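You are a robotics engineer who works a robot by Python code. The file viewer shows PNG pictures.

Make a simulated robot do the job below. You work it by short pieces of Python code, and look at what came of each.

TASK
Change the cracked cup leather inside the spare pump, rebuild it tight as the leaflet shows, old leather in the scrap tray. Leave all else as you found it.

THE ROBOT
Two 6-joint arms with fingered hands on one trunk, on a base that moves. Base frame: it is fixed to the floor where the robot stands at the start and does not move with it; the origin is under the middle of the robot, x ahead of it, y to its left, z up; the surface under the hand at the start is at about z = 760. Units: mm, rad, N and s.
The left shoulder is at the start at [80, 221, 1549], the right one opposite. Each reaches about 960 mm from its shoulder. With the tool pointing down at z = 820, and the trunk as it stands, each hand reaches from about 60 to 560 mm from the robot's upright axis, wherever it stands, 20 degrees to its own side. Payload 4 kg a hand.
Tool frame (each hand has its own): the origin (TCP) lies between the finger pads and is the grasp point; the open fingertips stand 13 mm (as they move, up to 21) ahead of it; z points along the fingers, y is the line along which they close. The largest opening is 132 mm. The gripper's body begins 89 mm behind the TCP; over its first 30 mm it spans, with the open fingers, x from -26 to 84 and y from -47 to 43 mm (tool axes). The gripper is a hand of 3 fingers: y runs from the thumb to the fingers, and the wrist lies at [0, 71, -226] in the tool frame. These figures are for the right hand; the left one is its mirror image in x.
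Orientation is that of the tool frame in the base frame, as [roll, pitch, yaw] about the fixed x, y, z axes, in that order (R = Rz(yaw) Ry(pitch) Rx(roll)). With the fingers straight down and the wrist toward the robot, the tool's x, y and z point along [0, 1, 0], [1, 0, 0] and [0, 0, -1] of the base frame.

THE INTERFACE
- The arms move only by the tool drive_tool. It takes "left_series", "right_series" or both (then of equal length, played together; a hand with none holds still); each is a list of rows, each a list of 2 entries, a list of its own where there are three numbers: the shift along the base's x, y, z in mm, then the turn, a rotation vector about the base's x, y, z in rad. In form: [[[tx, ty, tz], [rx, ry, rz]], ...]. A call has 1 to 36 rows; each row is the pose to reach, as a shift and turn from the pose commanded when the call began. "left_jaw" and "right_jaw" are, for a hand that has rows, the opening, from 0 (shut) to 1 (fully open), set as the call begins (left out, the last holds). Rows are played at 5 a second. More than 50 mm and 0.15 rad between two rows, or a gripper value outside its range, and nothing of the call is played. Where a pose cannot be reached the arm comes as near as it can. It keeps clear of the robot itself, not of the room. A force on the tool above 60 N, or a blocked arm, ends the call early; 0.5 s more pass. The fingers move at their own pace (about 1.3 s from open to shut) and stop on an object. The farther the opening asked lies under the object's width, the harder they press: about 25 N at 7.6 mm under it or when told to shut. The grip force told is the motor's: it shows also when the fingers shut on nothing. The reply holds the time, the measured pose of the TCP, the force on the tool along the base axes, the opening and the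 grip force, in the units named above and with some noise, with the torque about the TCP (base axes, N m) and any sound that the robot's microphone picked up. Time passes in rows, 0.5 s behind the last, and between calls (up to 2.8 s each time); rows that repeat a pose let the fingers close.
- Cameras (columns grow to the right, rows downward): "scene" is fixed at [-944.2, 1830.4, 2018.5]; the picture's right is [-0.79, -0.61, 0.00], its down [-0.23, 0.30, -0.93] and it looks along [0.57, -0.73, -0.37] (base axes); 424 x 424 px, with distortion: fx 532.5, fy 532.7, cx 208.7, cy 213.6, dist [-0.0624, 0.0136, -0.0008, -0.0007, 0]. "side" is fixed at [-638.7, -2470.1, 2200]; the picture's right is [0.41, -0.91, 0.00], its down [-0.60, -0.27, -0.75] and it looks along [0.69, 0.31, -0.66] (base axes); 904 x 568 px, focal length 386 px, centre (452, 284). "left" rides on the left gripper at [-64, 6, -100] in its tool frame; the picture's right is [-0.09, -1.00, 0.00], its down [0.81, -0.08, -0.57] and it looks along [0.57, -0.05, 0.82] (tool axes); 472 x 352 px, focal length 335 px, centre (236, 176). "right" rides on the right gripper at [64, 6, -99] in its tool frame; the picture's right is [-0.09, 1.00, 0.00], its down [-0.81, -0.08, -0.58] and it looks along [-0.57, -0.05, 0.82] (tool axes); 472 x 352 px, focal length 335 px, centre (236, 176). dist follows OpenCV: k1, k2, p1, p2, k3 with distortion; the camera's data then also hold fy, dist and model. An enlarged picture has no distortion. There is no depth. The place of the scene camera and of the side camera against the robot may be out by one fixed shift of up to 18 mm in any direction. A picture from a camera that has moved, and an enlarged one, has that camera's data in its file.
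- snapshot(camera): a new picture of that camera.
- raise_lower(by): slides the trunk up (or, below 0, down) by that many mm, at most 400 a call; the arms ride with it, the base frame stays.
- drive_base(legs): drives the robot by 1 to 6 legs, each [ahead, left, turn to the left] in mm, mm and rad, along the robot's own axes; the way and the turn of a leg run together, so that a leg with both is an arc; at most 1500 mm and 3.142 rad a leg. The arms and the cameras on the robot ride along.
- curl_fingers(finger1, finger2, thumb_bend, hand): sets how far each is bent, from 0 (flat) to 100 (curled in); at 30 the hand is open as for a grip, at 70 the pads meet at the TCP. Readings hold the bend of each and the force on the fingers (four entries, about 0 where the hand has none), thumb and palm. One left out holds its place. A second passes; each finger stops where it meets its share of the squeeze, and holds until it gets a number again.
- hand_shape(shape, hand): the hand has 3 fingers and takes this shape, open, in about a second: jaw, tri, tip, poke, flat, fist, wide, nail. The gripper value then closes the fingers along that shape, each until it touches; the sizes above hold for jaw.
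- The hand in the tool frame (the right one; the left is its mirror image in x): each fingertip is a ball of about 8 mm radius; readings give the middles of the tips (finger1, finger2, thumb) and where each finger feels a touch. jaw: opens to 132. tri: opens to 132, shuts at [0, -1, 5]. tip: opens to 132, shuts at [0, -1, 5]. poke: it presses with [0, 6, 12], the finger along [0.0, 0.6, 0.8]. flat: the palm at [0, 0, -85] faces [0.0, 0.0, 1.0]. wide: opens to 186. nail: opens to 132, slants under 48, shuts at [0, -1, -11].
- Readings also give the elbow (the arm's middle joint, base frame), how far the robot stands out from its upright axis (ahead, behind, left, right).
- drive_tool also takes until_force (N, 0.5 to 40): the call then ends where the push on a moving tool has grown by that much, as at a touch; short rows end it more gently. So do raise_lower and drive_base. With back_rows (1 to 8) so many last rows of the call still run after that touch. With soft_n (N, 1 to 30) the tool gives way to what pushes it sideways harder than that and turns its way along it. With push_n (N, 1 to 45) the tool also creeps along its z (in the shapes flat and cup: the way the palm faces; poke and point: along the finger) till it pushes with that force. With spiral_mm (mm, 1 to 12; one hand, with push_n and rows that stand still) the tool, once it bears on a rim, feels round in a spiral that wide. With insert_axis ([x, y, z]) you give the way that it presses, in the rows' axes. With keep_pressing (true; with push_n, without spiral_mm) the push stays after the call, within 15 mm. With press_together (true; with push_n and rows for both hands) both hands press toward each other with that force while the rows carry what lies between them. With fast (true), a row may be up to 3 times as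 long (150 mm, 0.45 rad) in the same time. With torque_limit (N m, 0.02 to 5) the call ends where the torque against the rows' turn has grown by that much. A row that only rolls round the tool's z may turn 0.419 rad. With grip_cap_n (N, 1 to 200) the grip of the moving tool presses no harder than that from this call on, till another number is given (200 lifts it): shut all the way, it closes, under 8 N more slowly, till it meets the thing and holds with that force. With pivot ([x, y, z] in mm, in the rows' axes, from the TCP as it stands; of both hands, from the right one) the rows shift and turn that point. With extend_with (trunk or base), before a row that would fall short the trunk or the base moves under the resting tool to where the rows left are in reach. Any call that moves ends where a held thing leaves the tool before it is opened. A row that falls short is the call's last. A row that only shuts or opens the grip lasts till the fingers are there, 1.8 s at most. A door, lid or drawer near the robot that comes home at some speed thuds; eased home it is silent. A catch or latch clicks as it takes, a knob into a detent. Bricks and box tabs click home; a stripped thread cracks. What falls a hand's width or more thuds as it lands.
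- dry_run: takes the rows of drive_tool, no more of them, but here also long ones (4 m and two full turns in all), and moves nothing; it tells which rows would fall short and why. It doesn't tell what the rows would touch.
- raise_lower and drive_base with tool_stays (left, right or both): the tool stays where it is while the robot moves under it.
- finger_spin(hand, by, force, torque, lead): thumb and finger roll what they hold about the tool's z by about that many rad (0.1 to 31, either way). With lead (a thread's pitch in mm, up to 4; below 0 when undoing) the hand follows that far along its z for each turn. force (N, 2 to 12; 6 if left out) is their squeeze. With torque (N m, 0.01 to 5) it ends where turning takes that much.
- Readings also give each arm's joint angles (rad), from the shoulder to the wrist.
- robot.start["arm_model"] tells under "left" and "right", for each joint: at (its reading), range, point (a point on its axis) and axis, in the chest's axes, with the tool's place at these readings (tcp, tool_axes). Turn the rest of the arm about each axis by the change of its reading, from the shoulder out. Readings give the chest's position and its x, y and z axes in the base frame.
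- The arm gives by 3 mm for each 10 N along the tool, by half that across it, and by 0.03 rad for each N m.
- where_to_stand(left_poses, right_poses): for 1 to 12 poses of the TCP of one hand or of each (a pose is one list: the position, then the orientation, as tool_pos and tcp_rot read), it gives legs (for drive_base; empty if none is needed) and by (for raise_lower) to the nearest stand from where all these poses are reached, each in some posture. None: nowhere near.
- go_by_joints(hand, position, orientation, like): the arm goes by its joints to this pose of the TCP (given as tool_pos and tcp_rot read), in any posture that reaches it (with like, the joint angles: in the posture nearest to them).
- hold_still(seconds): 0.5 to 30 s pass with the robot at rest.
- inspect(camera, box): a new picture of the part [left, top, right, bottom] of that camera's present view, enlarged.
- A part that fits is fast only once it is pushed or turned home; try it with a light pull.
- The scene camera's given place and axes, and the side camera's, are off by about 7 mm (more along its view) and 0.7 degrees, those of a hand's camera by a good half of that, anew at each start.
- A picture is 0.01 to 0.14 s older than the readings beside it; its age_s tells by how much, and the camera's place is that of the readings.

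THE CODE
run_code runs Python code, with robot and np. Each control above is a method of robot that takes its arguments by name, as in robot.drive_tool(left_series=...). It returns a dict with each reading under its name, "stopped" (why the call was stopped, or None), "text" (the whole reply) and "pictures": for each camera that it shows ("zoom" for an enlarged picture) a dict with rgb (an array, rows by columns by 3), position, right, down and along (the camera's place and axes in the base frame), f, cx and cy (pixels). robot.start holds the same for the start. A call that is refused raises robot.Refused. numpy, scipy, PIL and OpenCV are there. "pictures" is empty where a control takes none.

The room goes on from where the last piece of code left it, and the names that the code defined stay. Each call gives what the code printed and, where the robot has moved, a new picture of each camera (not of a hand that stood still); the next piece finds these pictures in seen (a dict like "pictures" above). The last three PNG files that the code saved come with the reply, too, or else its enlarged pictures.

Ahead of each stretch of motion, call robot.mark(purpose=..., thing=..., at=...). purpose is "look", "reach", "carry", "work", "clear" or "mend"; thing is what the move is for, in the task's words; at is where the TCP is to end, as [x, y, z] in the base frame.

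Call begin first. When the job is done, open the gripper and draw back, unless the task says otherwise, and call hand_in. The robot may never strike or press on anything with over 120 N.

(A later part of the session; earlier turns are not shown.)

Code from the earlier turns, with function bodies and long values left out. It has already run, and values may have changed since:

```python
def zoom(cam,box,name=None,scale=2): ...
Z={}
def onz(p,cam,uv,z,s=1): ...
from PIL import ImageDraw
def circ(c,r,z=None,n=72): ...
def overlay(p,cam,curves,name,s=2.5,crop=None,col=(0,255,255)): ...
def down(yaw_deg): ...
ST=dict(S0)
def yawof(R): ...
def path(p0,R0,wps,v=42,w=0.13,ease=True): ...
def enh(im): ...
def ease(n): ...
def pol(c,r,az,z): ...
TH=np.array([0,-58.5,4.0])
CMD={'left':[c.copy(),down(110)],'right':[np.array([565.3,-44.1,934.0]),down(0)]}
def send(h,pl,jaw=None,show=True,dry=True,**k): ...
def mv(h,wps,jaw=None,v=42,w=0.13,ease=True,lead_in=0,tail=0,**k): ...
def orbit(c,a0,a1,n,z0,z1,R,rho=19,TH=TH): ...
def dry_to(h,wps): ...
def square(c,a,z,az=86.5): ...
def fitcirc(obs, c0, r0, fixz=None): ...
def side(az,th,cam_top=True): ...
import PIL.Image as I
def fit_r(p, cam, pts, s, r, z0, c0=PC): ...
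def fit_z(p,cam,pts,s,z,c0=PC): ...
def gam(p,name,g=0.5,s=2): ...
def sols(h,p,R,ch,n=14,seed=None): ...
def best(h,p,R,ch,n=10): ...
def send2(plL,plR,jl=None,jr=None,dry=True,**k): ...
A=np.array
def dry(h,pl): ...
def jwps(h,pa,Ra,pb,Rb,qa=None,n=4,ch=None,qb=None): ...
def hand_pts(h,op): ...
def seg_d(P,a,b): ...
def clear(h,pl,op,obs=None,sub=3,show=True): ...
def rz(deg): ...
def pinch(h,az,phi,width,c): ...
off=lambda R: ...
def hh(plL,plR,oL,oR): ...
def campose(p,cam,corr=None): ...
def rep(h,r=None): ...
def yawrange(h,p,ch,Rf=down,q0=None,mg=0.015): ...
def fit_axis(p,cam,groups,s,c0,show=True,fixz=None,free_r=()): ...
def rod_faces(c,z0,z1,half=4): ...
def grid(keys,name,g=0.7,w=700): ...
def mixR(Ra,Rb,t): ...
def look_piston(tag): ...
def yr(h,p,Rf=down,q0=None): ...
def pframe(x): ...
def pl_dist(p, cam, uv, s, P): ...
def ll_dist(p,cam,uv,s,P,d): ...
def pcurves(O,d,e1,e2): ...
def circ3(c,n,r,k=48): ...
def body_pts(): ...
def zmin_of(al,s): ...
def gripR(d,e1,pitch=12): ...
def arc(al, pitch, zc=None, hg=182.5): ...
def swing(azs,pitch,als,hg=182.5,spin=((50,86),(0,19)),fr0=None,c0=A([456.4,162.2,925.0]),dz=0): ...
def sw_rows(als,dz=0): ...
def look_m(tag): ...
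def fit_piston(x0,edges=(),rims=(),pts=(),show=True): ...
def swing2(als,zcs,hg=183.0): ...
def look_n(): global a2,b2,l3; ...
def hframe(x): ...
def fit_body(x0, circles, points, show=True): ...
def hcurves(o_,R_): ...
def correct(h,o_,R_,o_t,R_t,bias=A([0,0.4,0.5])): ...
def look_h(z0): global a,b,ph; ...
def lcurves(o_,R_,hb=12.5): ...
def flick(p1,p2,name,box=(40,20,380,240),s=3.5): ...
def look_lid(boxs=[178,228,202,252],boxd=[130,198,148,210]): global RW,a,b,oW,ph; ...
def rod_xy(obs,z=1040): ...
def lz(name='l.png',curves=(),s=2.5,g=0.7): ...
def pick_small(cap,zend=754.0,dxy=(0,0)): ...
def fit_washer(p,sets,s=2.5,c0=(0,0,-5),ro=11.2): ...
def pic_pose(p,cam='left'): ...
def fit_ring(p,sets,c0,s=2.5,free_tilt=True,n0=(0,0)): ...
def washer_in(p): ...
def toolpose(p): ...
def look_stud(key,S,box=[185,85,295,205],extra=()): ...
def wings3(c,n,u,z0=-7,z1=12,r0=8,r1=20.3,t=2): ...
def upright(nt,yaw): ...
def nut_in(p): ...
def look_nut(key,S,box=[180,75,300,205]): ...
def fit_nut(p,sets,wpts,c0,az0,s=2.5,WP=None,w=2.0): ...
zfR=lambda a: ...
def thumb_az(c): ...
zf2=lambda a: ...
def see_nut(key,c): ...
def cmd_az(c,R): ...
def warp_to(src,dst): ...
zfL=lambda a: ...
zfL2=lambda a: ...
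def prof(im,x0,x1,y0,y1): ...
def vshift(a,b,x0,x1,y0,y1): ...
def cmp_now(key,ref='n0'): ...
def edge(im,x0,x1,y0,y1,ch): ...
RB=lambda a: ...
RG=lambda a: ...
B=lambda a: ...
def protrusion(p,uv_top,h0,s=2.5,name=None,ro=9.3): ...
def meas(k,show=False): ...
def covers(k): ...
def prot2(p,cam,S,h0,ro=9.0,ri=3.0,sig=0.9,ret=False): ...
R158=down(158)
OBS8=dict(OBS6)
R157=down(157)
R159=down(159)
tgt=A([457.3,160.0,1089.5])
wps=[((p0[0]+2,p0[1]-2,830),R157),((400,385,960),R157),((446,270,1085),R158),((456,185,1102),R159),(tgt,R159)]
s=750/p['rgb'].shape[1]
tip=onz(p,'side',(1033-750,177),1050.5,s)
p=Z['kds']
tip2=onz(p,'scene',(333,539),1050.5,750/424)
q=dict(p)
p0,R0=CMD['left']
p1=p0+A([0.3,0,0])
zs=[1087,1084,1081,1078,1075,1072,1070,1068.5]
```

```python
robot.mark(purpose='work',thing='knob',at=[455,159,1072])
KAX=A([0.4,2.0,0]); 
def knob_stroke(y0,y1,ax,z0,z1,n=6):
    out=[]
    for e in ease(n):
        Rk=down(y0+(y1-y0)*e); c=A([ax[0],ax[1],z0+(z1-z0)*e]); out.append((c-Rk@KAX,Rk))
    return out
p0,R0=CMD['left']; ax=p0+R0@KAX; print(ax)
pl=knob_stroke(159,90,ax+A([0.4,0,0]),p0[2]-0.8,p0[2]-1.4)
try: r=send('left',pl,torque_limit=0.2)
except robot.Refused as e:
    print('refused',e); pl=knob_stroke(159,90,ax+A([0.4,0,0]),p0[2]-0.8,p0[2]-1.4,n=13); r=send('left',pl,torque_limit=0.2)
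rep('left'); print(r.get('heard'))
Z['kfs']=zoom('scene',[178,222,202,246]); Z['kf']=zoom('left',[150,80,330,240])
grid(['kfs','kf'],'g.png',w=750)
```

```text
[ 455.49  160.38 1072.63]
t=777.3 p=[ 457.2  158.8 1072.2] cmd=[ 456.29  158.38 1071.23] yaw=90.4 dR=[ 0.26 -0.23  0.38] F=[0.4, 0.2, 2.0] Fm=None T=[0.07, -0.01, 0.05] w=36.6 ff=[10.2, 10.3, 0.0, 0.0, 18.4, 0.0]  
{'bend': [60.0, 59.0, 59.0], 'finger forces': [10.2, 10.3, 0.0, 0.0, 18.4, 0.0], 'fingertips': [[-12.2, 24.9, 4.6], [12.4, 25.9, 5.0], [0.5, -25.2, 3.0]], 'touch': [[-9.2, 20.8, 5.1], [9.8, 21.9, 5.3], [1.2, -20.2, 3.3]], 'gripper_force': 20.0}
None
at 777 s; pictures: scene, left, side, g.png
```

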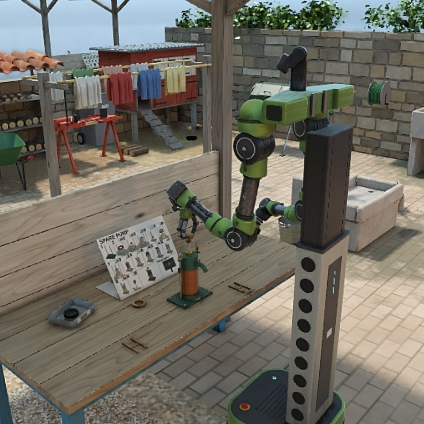

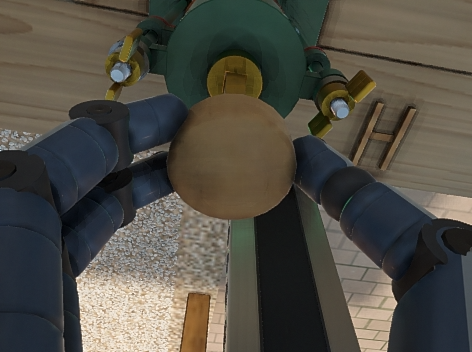

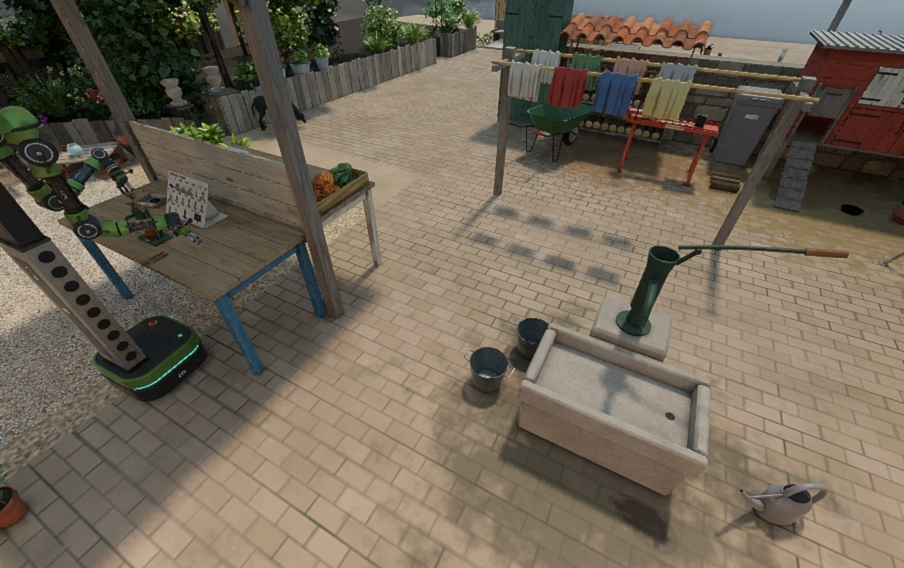

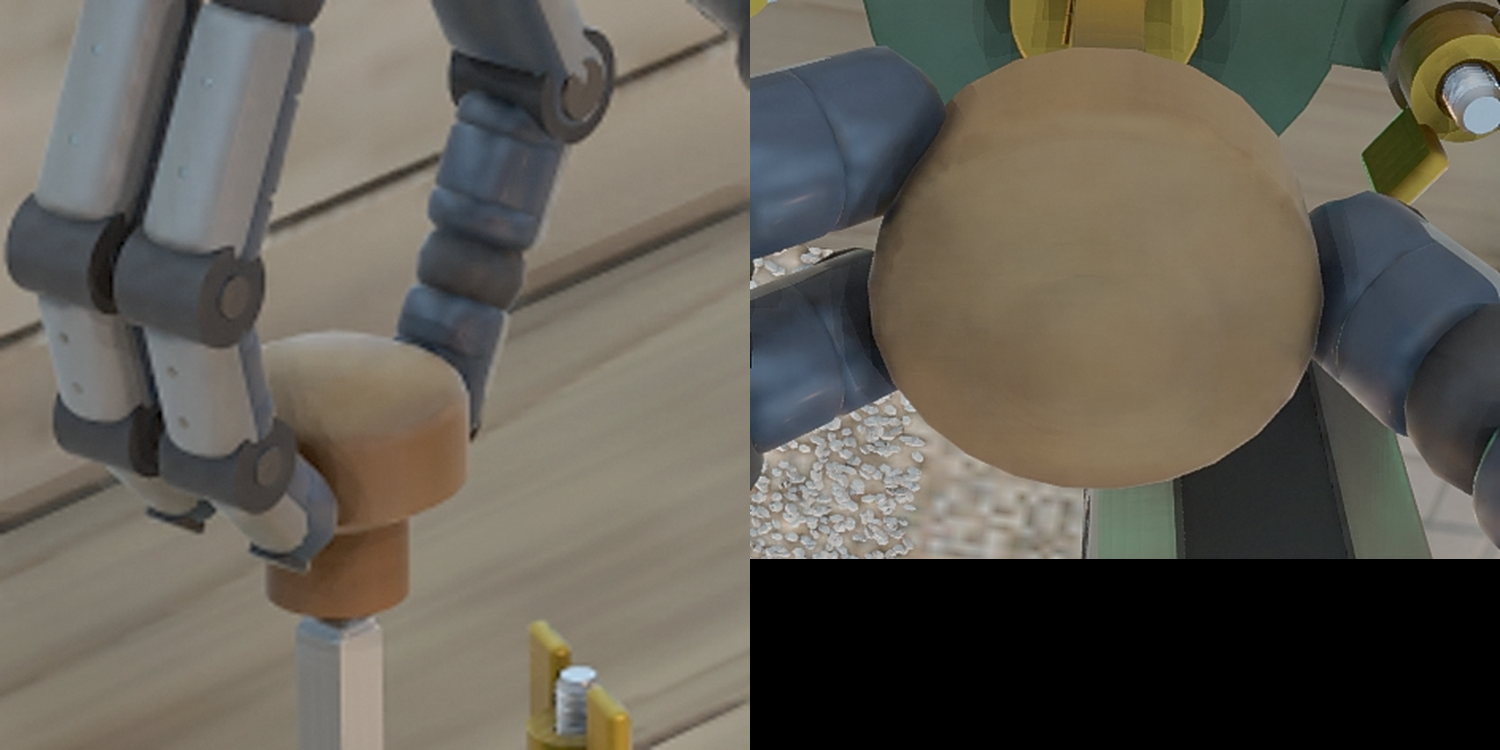

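```python
R125=down(125); cK=A([455.6,160.5,0]); RHO=25.5
p0,R0=CMD['left']; zk0=1069.0
Ps=pol(cK,RHO+4,-55,zk0)-R125@TH; print(Ps)
pl1=[(p0+A([0,0,0.5]),R0)]+path(p0+A([0,0,0.5]),R0,[(p0+A([-2,5,1.5]),down(108)),(Ps,R125)],v=14,w=0.13)
for a,b in pl1: print(a,round(yawof(b)))
pl2=[(pol(cK,RHO+2,-58,zk0)-R125@TH,R125)]+orbit(cK,-58,-58-375,25,zk0,zk0-1.7,R125,rho=RHO)
print(len(pl1),len(pl2),dry('left',pl1+pl2))
OBK={k:OBS8[k] for k in('wLa','wLb','wRa','wRb','TL','TR')}; OBK['knob']=(A([455.5,160.3,1063]),A([455.5,160.3,1063.1]),22)
clear('left',pl2,100,OBK)
```

```text
[ 438.97  184.26 1073.  ]
[ 456.29  158.38 1071.73] 90
[ 456.27  158.45 1071.86] 92
[ 455.94  159.33 1072.22] 97
[ 455.    161.72 1072.6 ] 104
[ 453.04  165.51 1072.8 ] 111
[ 447.03  173.72 1072.95] 118
[ 440.99  181.61 1073.  ] 123
[ 438.97  184.26 1073.  ] 125
8 26 ok
{'wLa': (54.8, 23), 'wLb': (54.4, 15), 'wRa': (53.8, 4), 'wRb': (58.7, 25), 'TL': (56.5, 15), 'TR': (58.0, 25), 'knob': (-6.1, 25)} zmin 1055.3
at 777 s; pictures: scene, side
```

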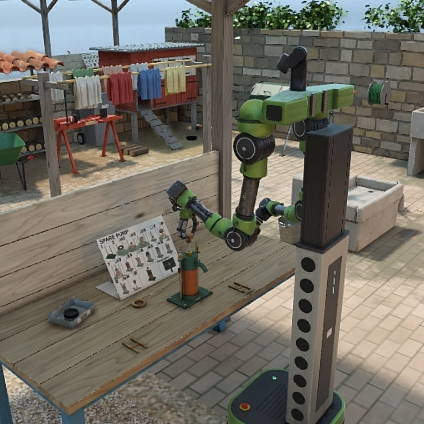

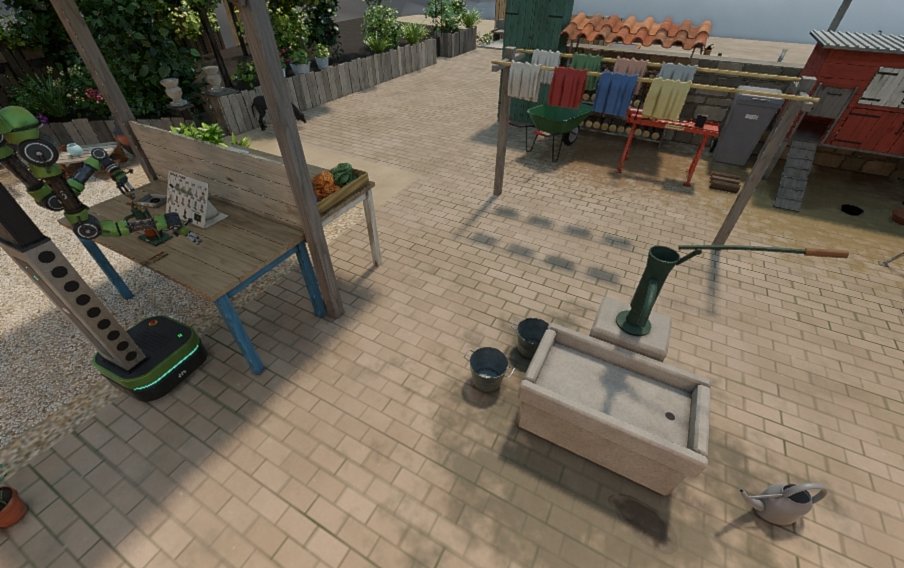

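```python
robot.mark(purpose='work',thing='knob',at=Ps.round().tolist())
r=send('left',pl1,100); rep('left'); print(thumb_az(cK))
assert ST['left_grip_width']>95
Z['kg0']=zoom('scene',[178,224,202,248]); Z['kg0l']=zoom('left',[230,70,430,250])
r=send('left',pl2,until_force=14.0); rep('left'); print(thumb_az(cK),r.get('heard'))
Z['kg1']=zoom('scene',[178,224,202,248]); Z['kg1l']=zoom('left',[230,70,430,250])
grid(['kg0','kg1','kg0l','kg1l'],'g.png',w=700)
```

```text
t=780.7 p=[ 439.6  183.3 1072.8] cmd=[ 438.97  184.26 1073.  ] yaw=125.4 dR=[0.28 0.06 0.44] F=[-0.7, -0.4, 0.2] Fm=None T=[-0.01, -0.01, -0.02] w=98.1 ff=[0.1, 0.0, 0.0, 0.1, 0.1, 0.1]  
{'bend': [40.0, 40.0, 41.0], 'finger forces': [0.1, 0.0, 0.0, 0.1, 0.1, 0.1], 'fingertips': [[-12.5, 58.0, 5.7], [12.0, 57.4, 5.2], [0.2, -58.7, 4.1]], 'touch': [[-9.2, 20.8, 5.1], [9.8, 21.9, 5.3], [1.2, -20.2, 3.3]], 'gripper_force': 0.1}
(np.float64(-54.6), np.float64(30.8), np.float64(1068.4))
t=788.2 p=[ 431.2  183.5 1072.6] cmd=[ 429.5   184.03 1071.3 ] yaw=125.4 dR=[ 0.22 -0.05  0.39] F=[1.8, -1.5, 1.0] Fm=None T=[-0.02, -0.04, -0.02] w=100.5 ff=[0.0, 0.0, 0.0, 0.1, 2.9, 0.0]  
{'bend': [40.0, 40.0, 39.0], 'finger forces': [0.0, 0.0, 0.0, 0.1, 2.9, 0.0], 'fingertips': [[-12.5, 58.0, 5.7], [12.0, 57.4, 5.2], [0.4, -60.0, 3.8]], 'touch': [None, None, [-1.4, -52.9, 5.2]], 'gripper_force': 0.1}
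(np.float64(-69.0), np.float64(28.0), np.float64(1068.6)) None
at 788 s; pictures: scene, left, side, g.png
```

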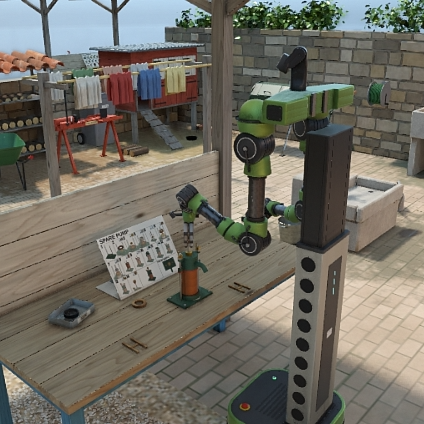

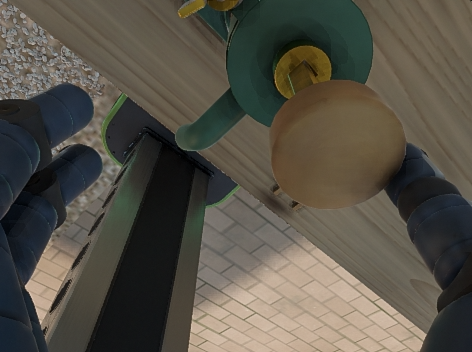

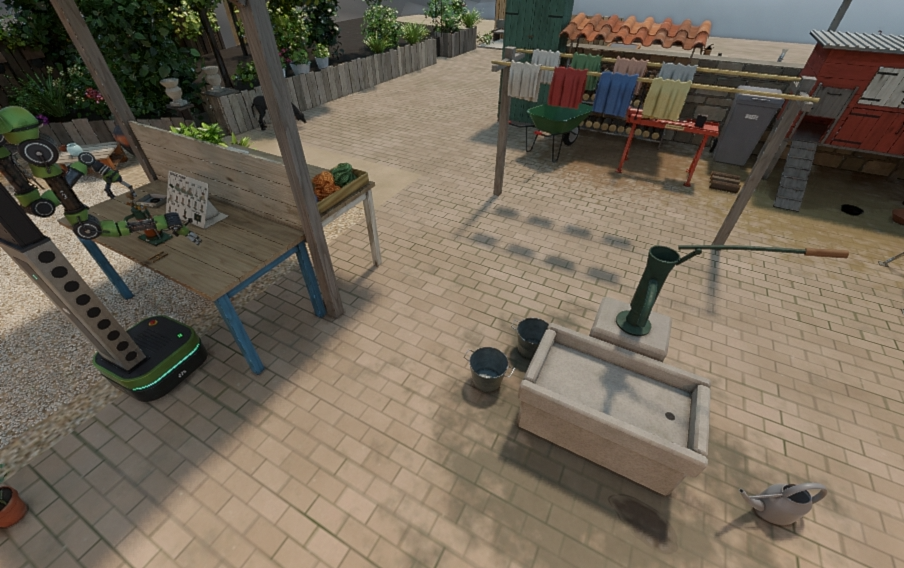

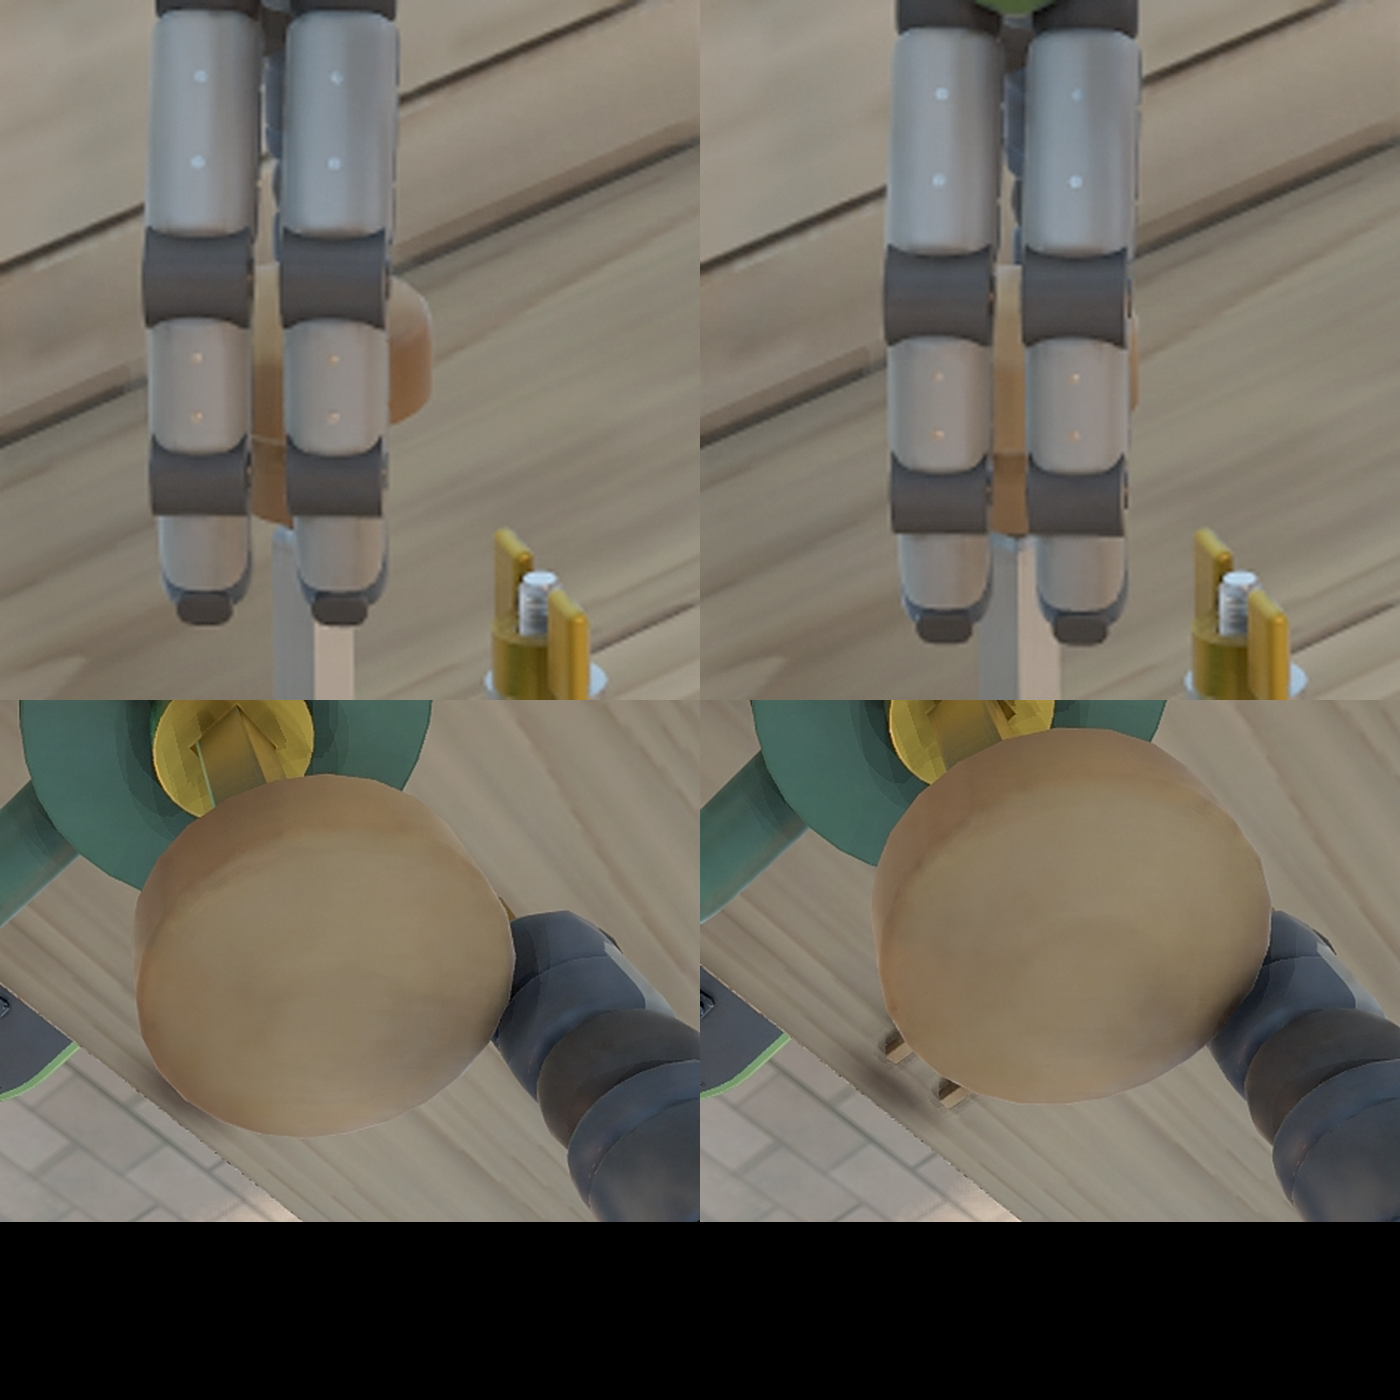

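```python
Z['kg1d']=zoom('side',[132,196,144,208])
def side_pair(k1,k2,name='g.png'):
    ims=[I.fromarray(np.clip((Z[k]['rgb']/255.)**.7*255,0,255).astype(np.uint8)).crop((230,90,490,330)).resize((780,720),I.LANCZOS) for k in(k1,k2)]
    W=I.new('RGB',(1560,720)); W.paste(ims[0],(0,0)); W.paste(ims[1],(780,0)); W.save(name)
side_pair('ked','kg1d')
ims=[I.fromarray(np.clip((Z[k]['rgb']/255.)**.7*255,0,255).astype(np.uint8)).crop((130,250,250,380)).resize((600,650),I.LANCZOS) for k in('kg0','kg1')]
W=I.new('RGB',(1200,650)); W.paste(ims[0],(0,0)); W.paste(ims[1],(600,0)); W.save('h.png')
```

```text
at 788 s; pictures: g.png, h.png
```

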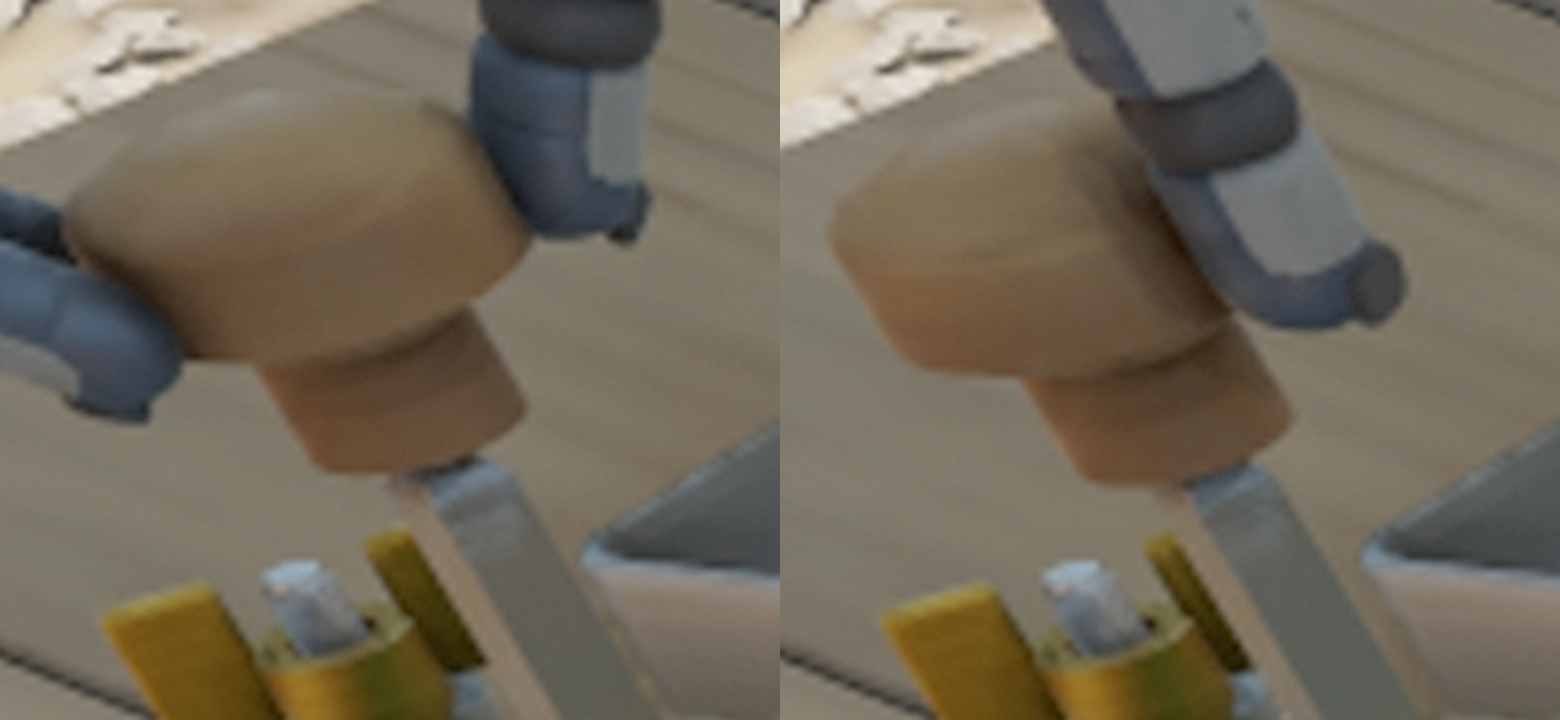

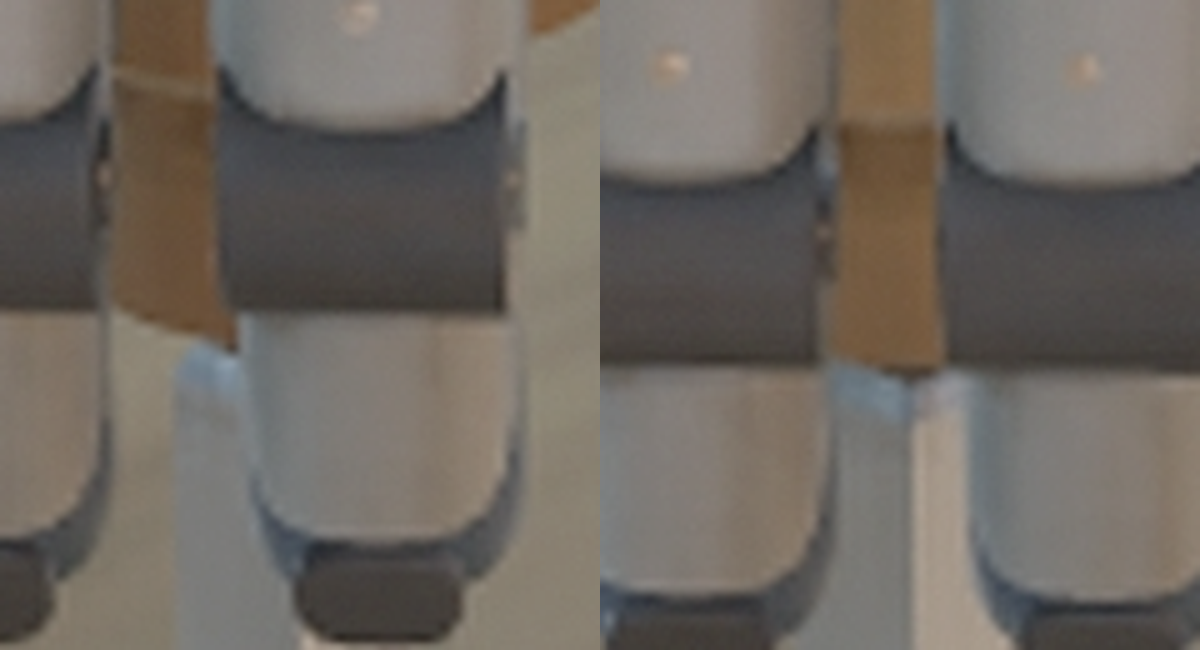

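```python
RHO=23.0; a0=-73
pl=orbit(cK,a0,a0-680,34,1067.6,1065.0,R125,rho=RHO)
r=send('left',pl); rep('left'); print(thumb_az(cK),r.get('heard'))
Z['kg2']=zoom('scene',[178,224,202,248]); Z['kg2d']=zoom('side',[132,196,144,208])
side_pair('ked','kg2d'); gam(Z['kg2'],'s.png',0.7,2)
```

```text
t=795.6 p=[ 442.4  195.2 1069. ] cmd=[ 441.34  195.89 1069.  ] yaw=125.4 dR=[ 0.39 -0.29  0.44] F=[4.2, -0.7, 0.9] Fm=None T=[0.03, -0.06, 0.14] w=101.5 ff=[0.0, 0.1, 0.1, 0.0, 4.2, 0.0]  
{'bend': [40.0, 40.0, 39.0], 'finger forces': [0.0, 0.1, 0.1, 0.0, 4.2, 0.0], 'fingertips': [[-12.5, 58.0, 5.7], [12.0, 57.4, 5.2], [0.2, -63.6, 3.7]], 'touch': [None, None, [2.4, -55.8, 3.6]], 'gripper_force': 0.0}
(np.float64(-36.2), np.float64(29.2), np.float64(1065.1)) None
at 796 s; pictures: scene, left, side, g.png, s.png
```

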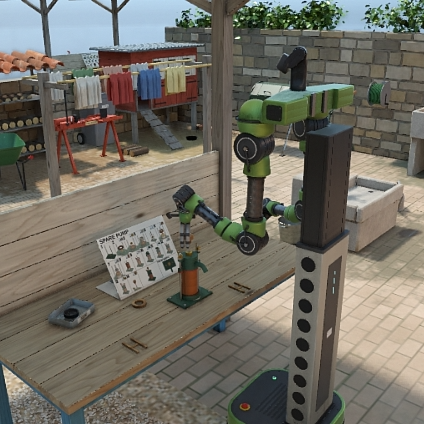

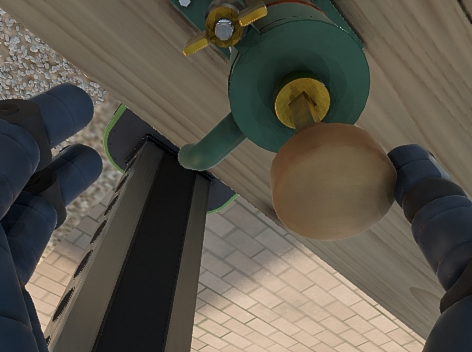

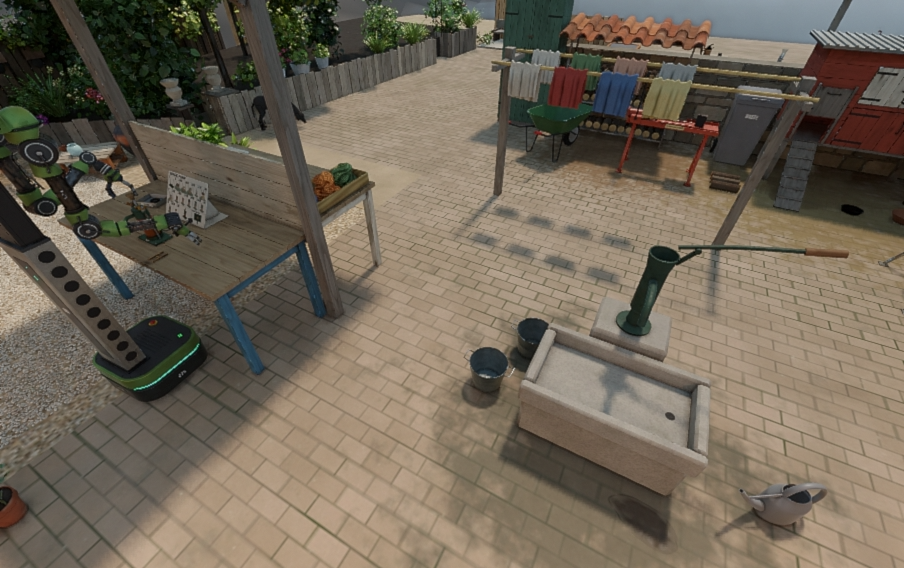

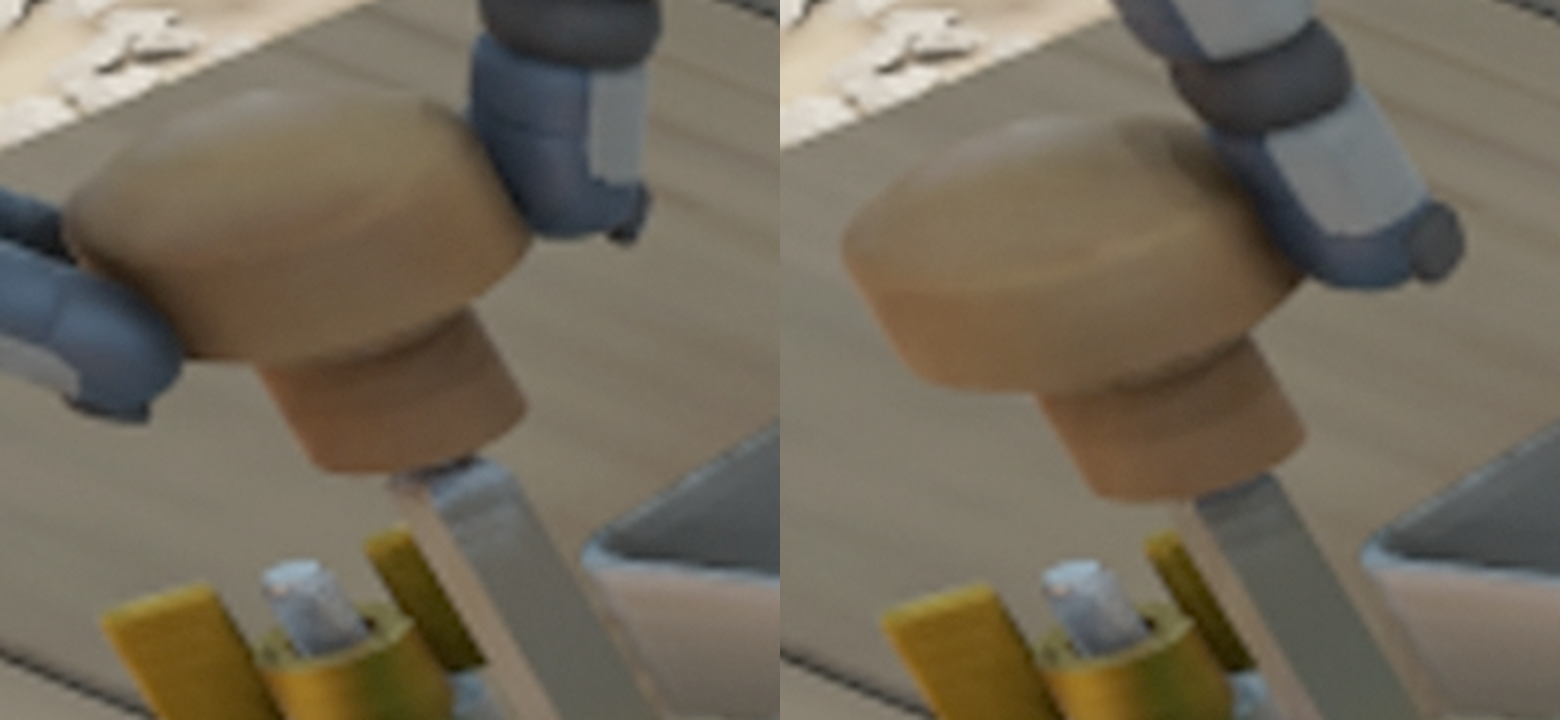

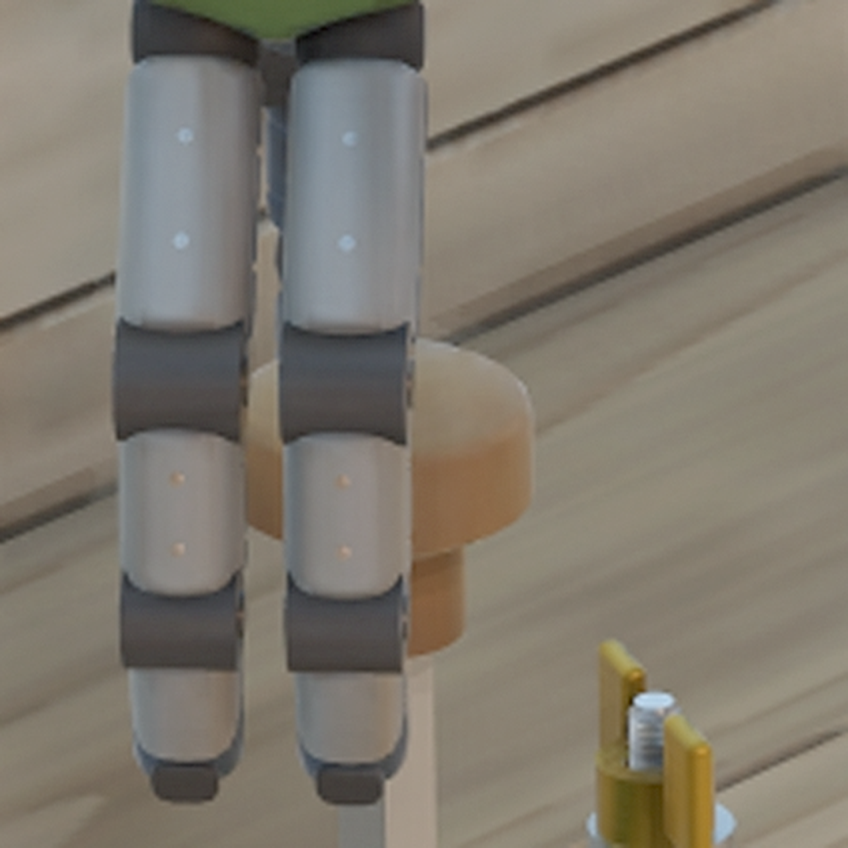

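```python
def knob_cmp(ks,kd):
    a=warp_to(Z['k0'],Z[ks]); b=Z[ks]['rgb']; c=warp_to(Z['si_pump'],Z[kd]); d=Z[kd]['rgb']
    G=lambda im:I.fromarray(np.clip((im/255.)**.7*255,0,255).astype(np.uint8))
    W=I.new('RGB',(1500,1400))
    for i,im in enumerate((a,b)): W.paste(G(im).crop((120,220,370,424)).resize((750,612),I.LANCZOS),(750*i,0))
    for i,im in enumerate((c,d)): W.paste(G(im).crop((230,90,480,340)).resize((750,750),I.LANCZOS),(750*i,620))
    dr=ImageDraw.Draw(W)
    for y in range(0,1400,30):
        for x in range(0,1500,75): dr.line([x,y,x+5,y],fill=(0,255,255))
    W.save('g.png')
knob_cmp('kg2','kg2d')
```

```text
at 796 s; pictures: g.png
```

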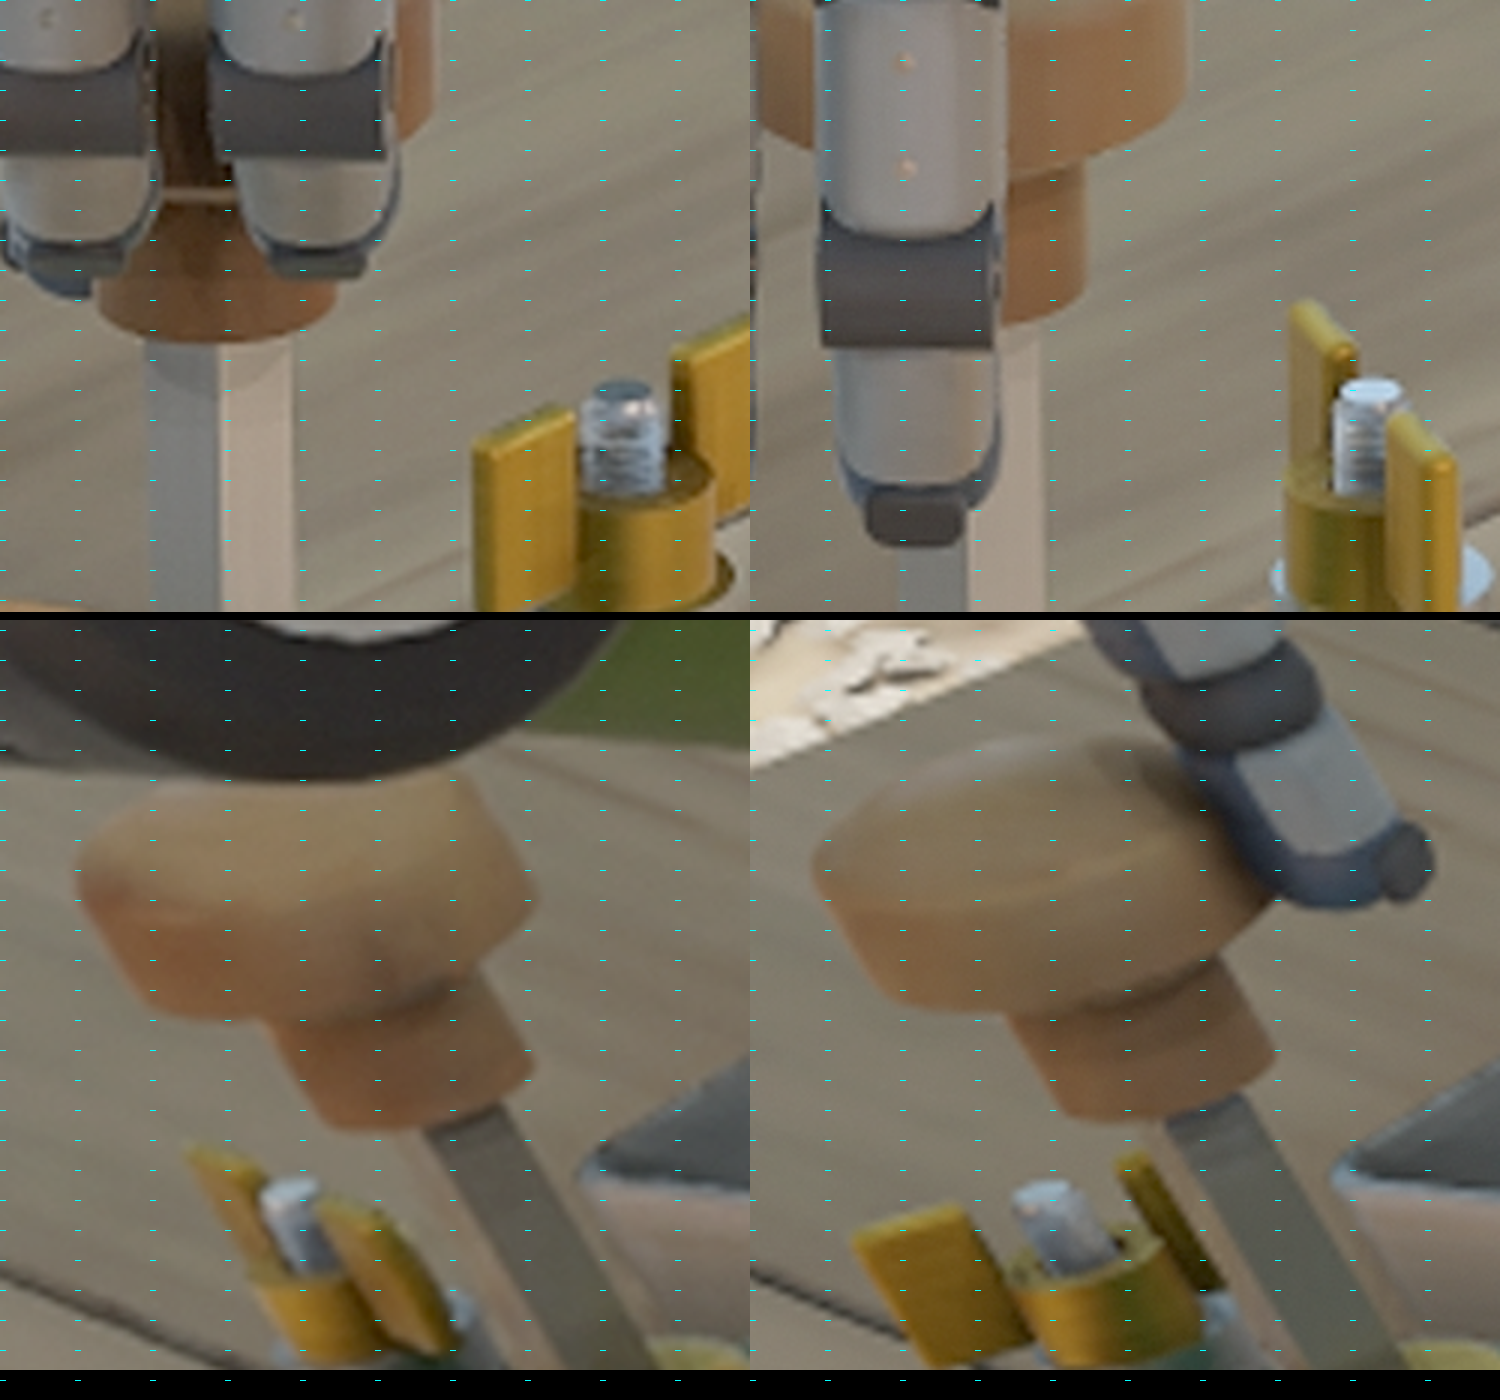

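```python
a0=-33
pl=orbit(cK,a0,a0-400,20,1065.0,1063.8,R125,rho=RHO)
pe=pol(cK,33,-73,1063.8)-R125@TH
KG=A([455.0,160.5,1067.5])-R159@KAX
pl+= [(pe,R125)]+path(pe,R125,[(KG,R159)],v=14,w=0.13)
print(len(pl),dry('left',pl)); clear('left',pl[21:],100,OBK)
r=send('left',pl); rep('left')
Z['kg3']=zoom('scene',[178,224,202,248]); Z['kg3d']=zoom('side',[132,196,144,208]); knob_cmp('kg3','kg3d')
```

```text
28 ok
{'wLa': (52.0, 1), 'wLb': (69.7, 2), 'wRa': (52.1, 0), 'wRb': (52.1, 1), 'TL': (64.0, 2), 'TR': (52.7, 1), 'knob': (2.1, 0)} zmin 1051.5
t=801.8 p=[ 457.9  160.6 1068.9] cmd=[ 457.01  160.16 1067.5 ] yaw=159.1 dR=[0.42 0.3  0.13] F=[0.6, 0.3, 0.7] Fm=None T=[0.01, -0.01, 0.0] w=99.4 ff=[0.0, 0.1, 0.1, 0.1, 0.0, 0.0]  
{'bend': [40.0, 40.0, 40.0], 'finger forces': [0.0, 0.1, 0.1, 0.1, 0.0, 0.0], 'fingertips': [[-12.5, 58.0, 5.7], [12.0, 57.4, 5.2], [0.5, -59.4, 3.3]], 'touch': [None, None, [2.4, -55.8, 3.6]], 'gripper_force': 0.0}
at 802 s; pictures: scene, left, side, g.png
```

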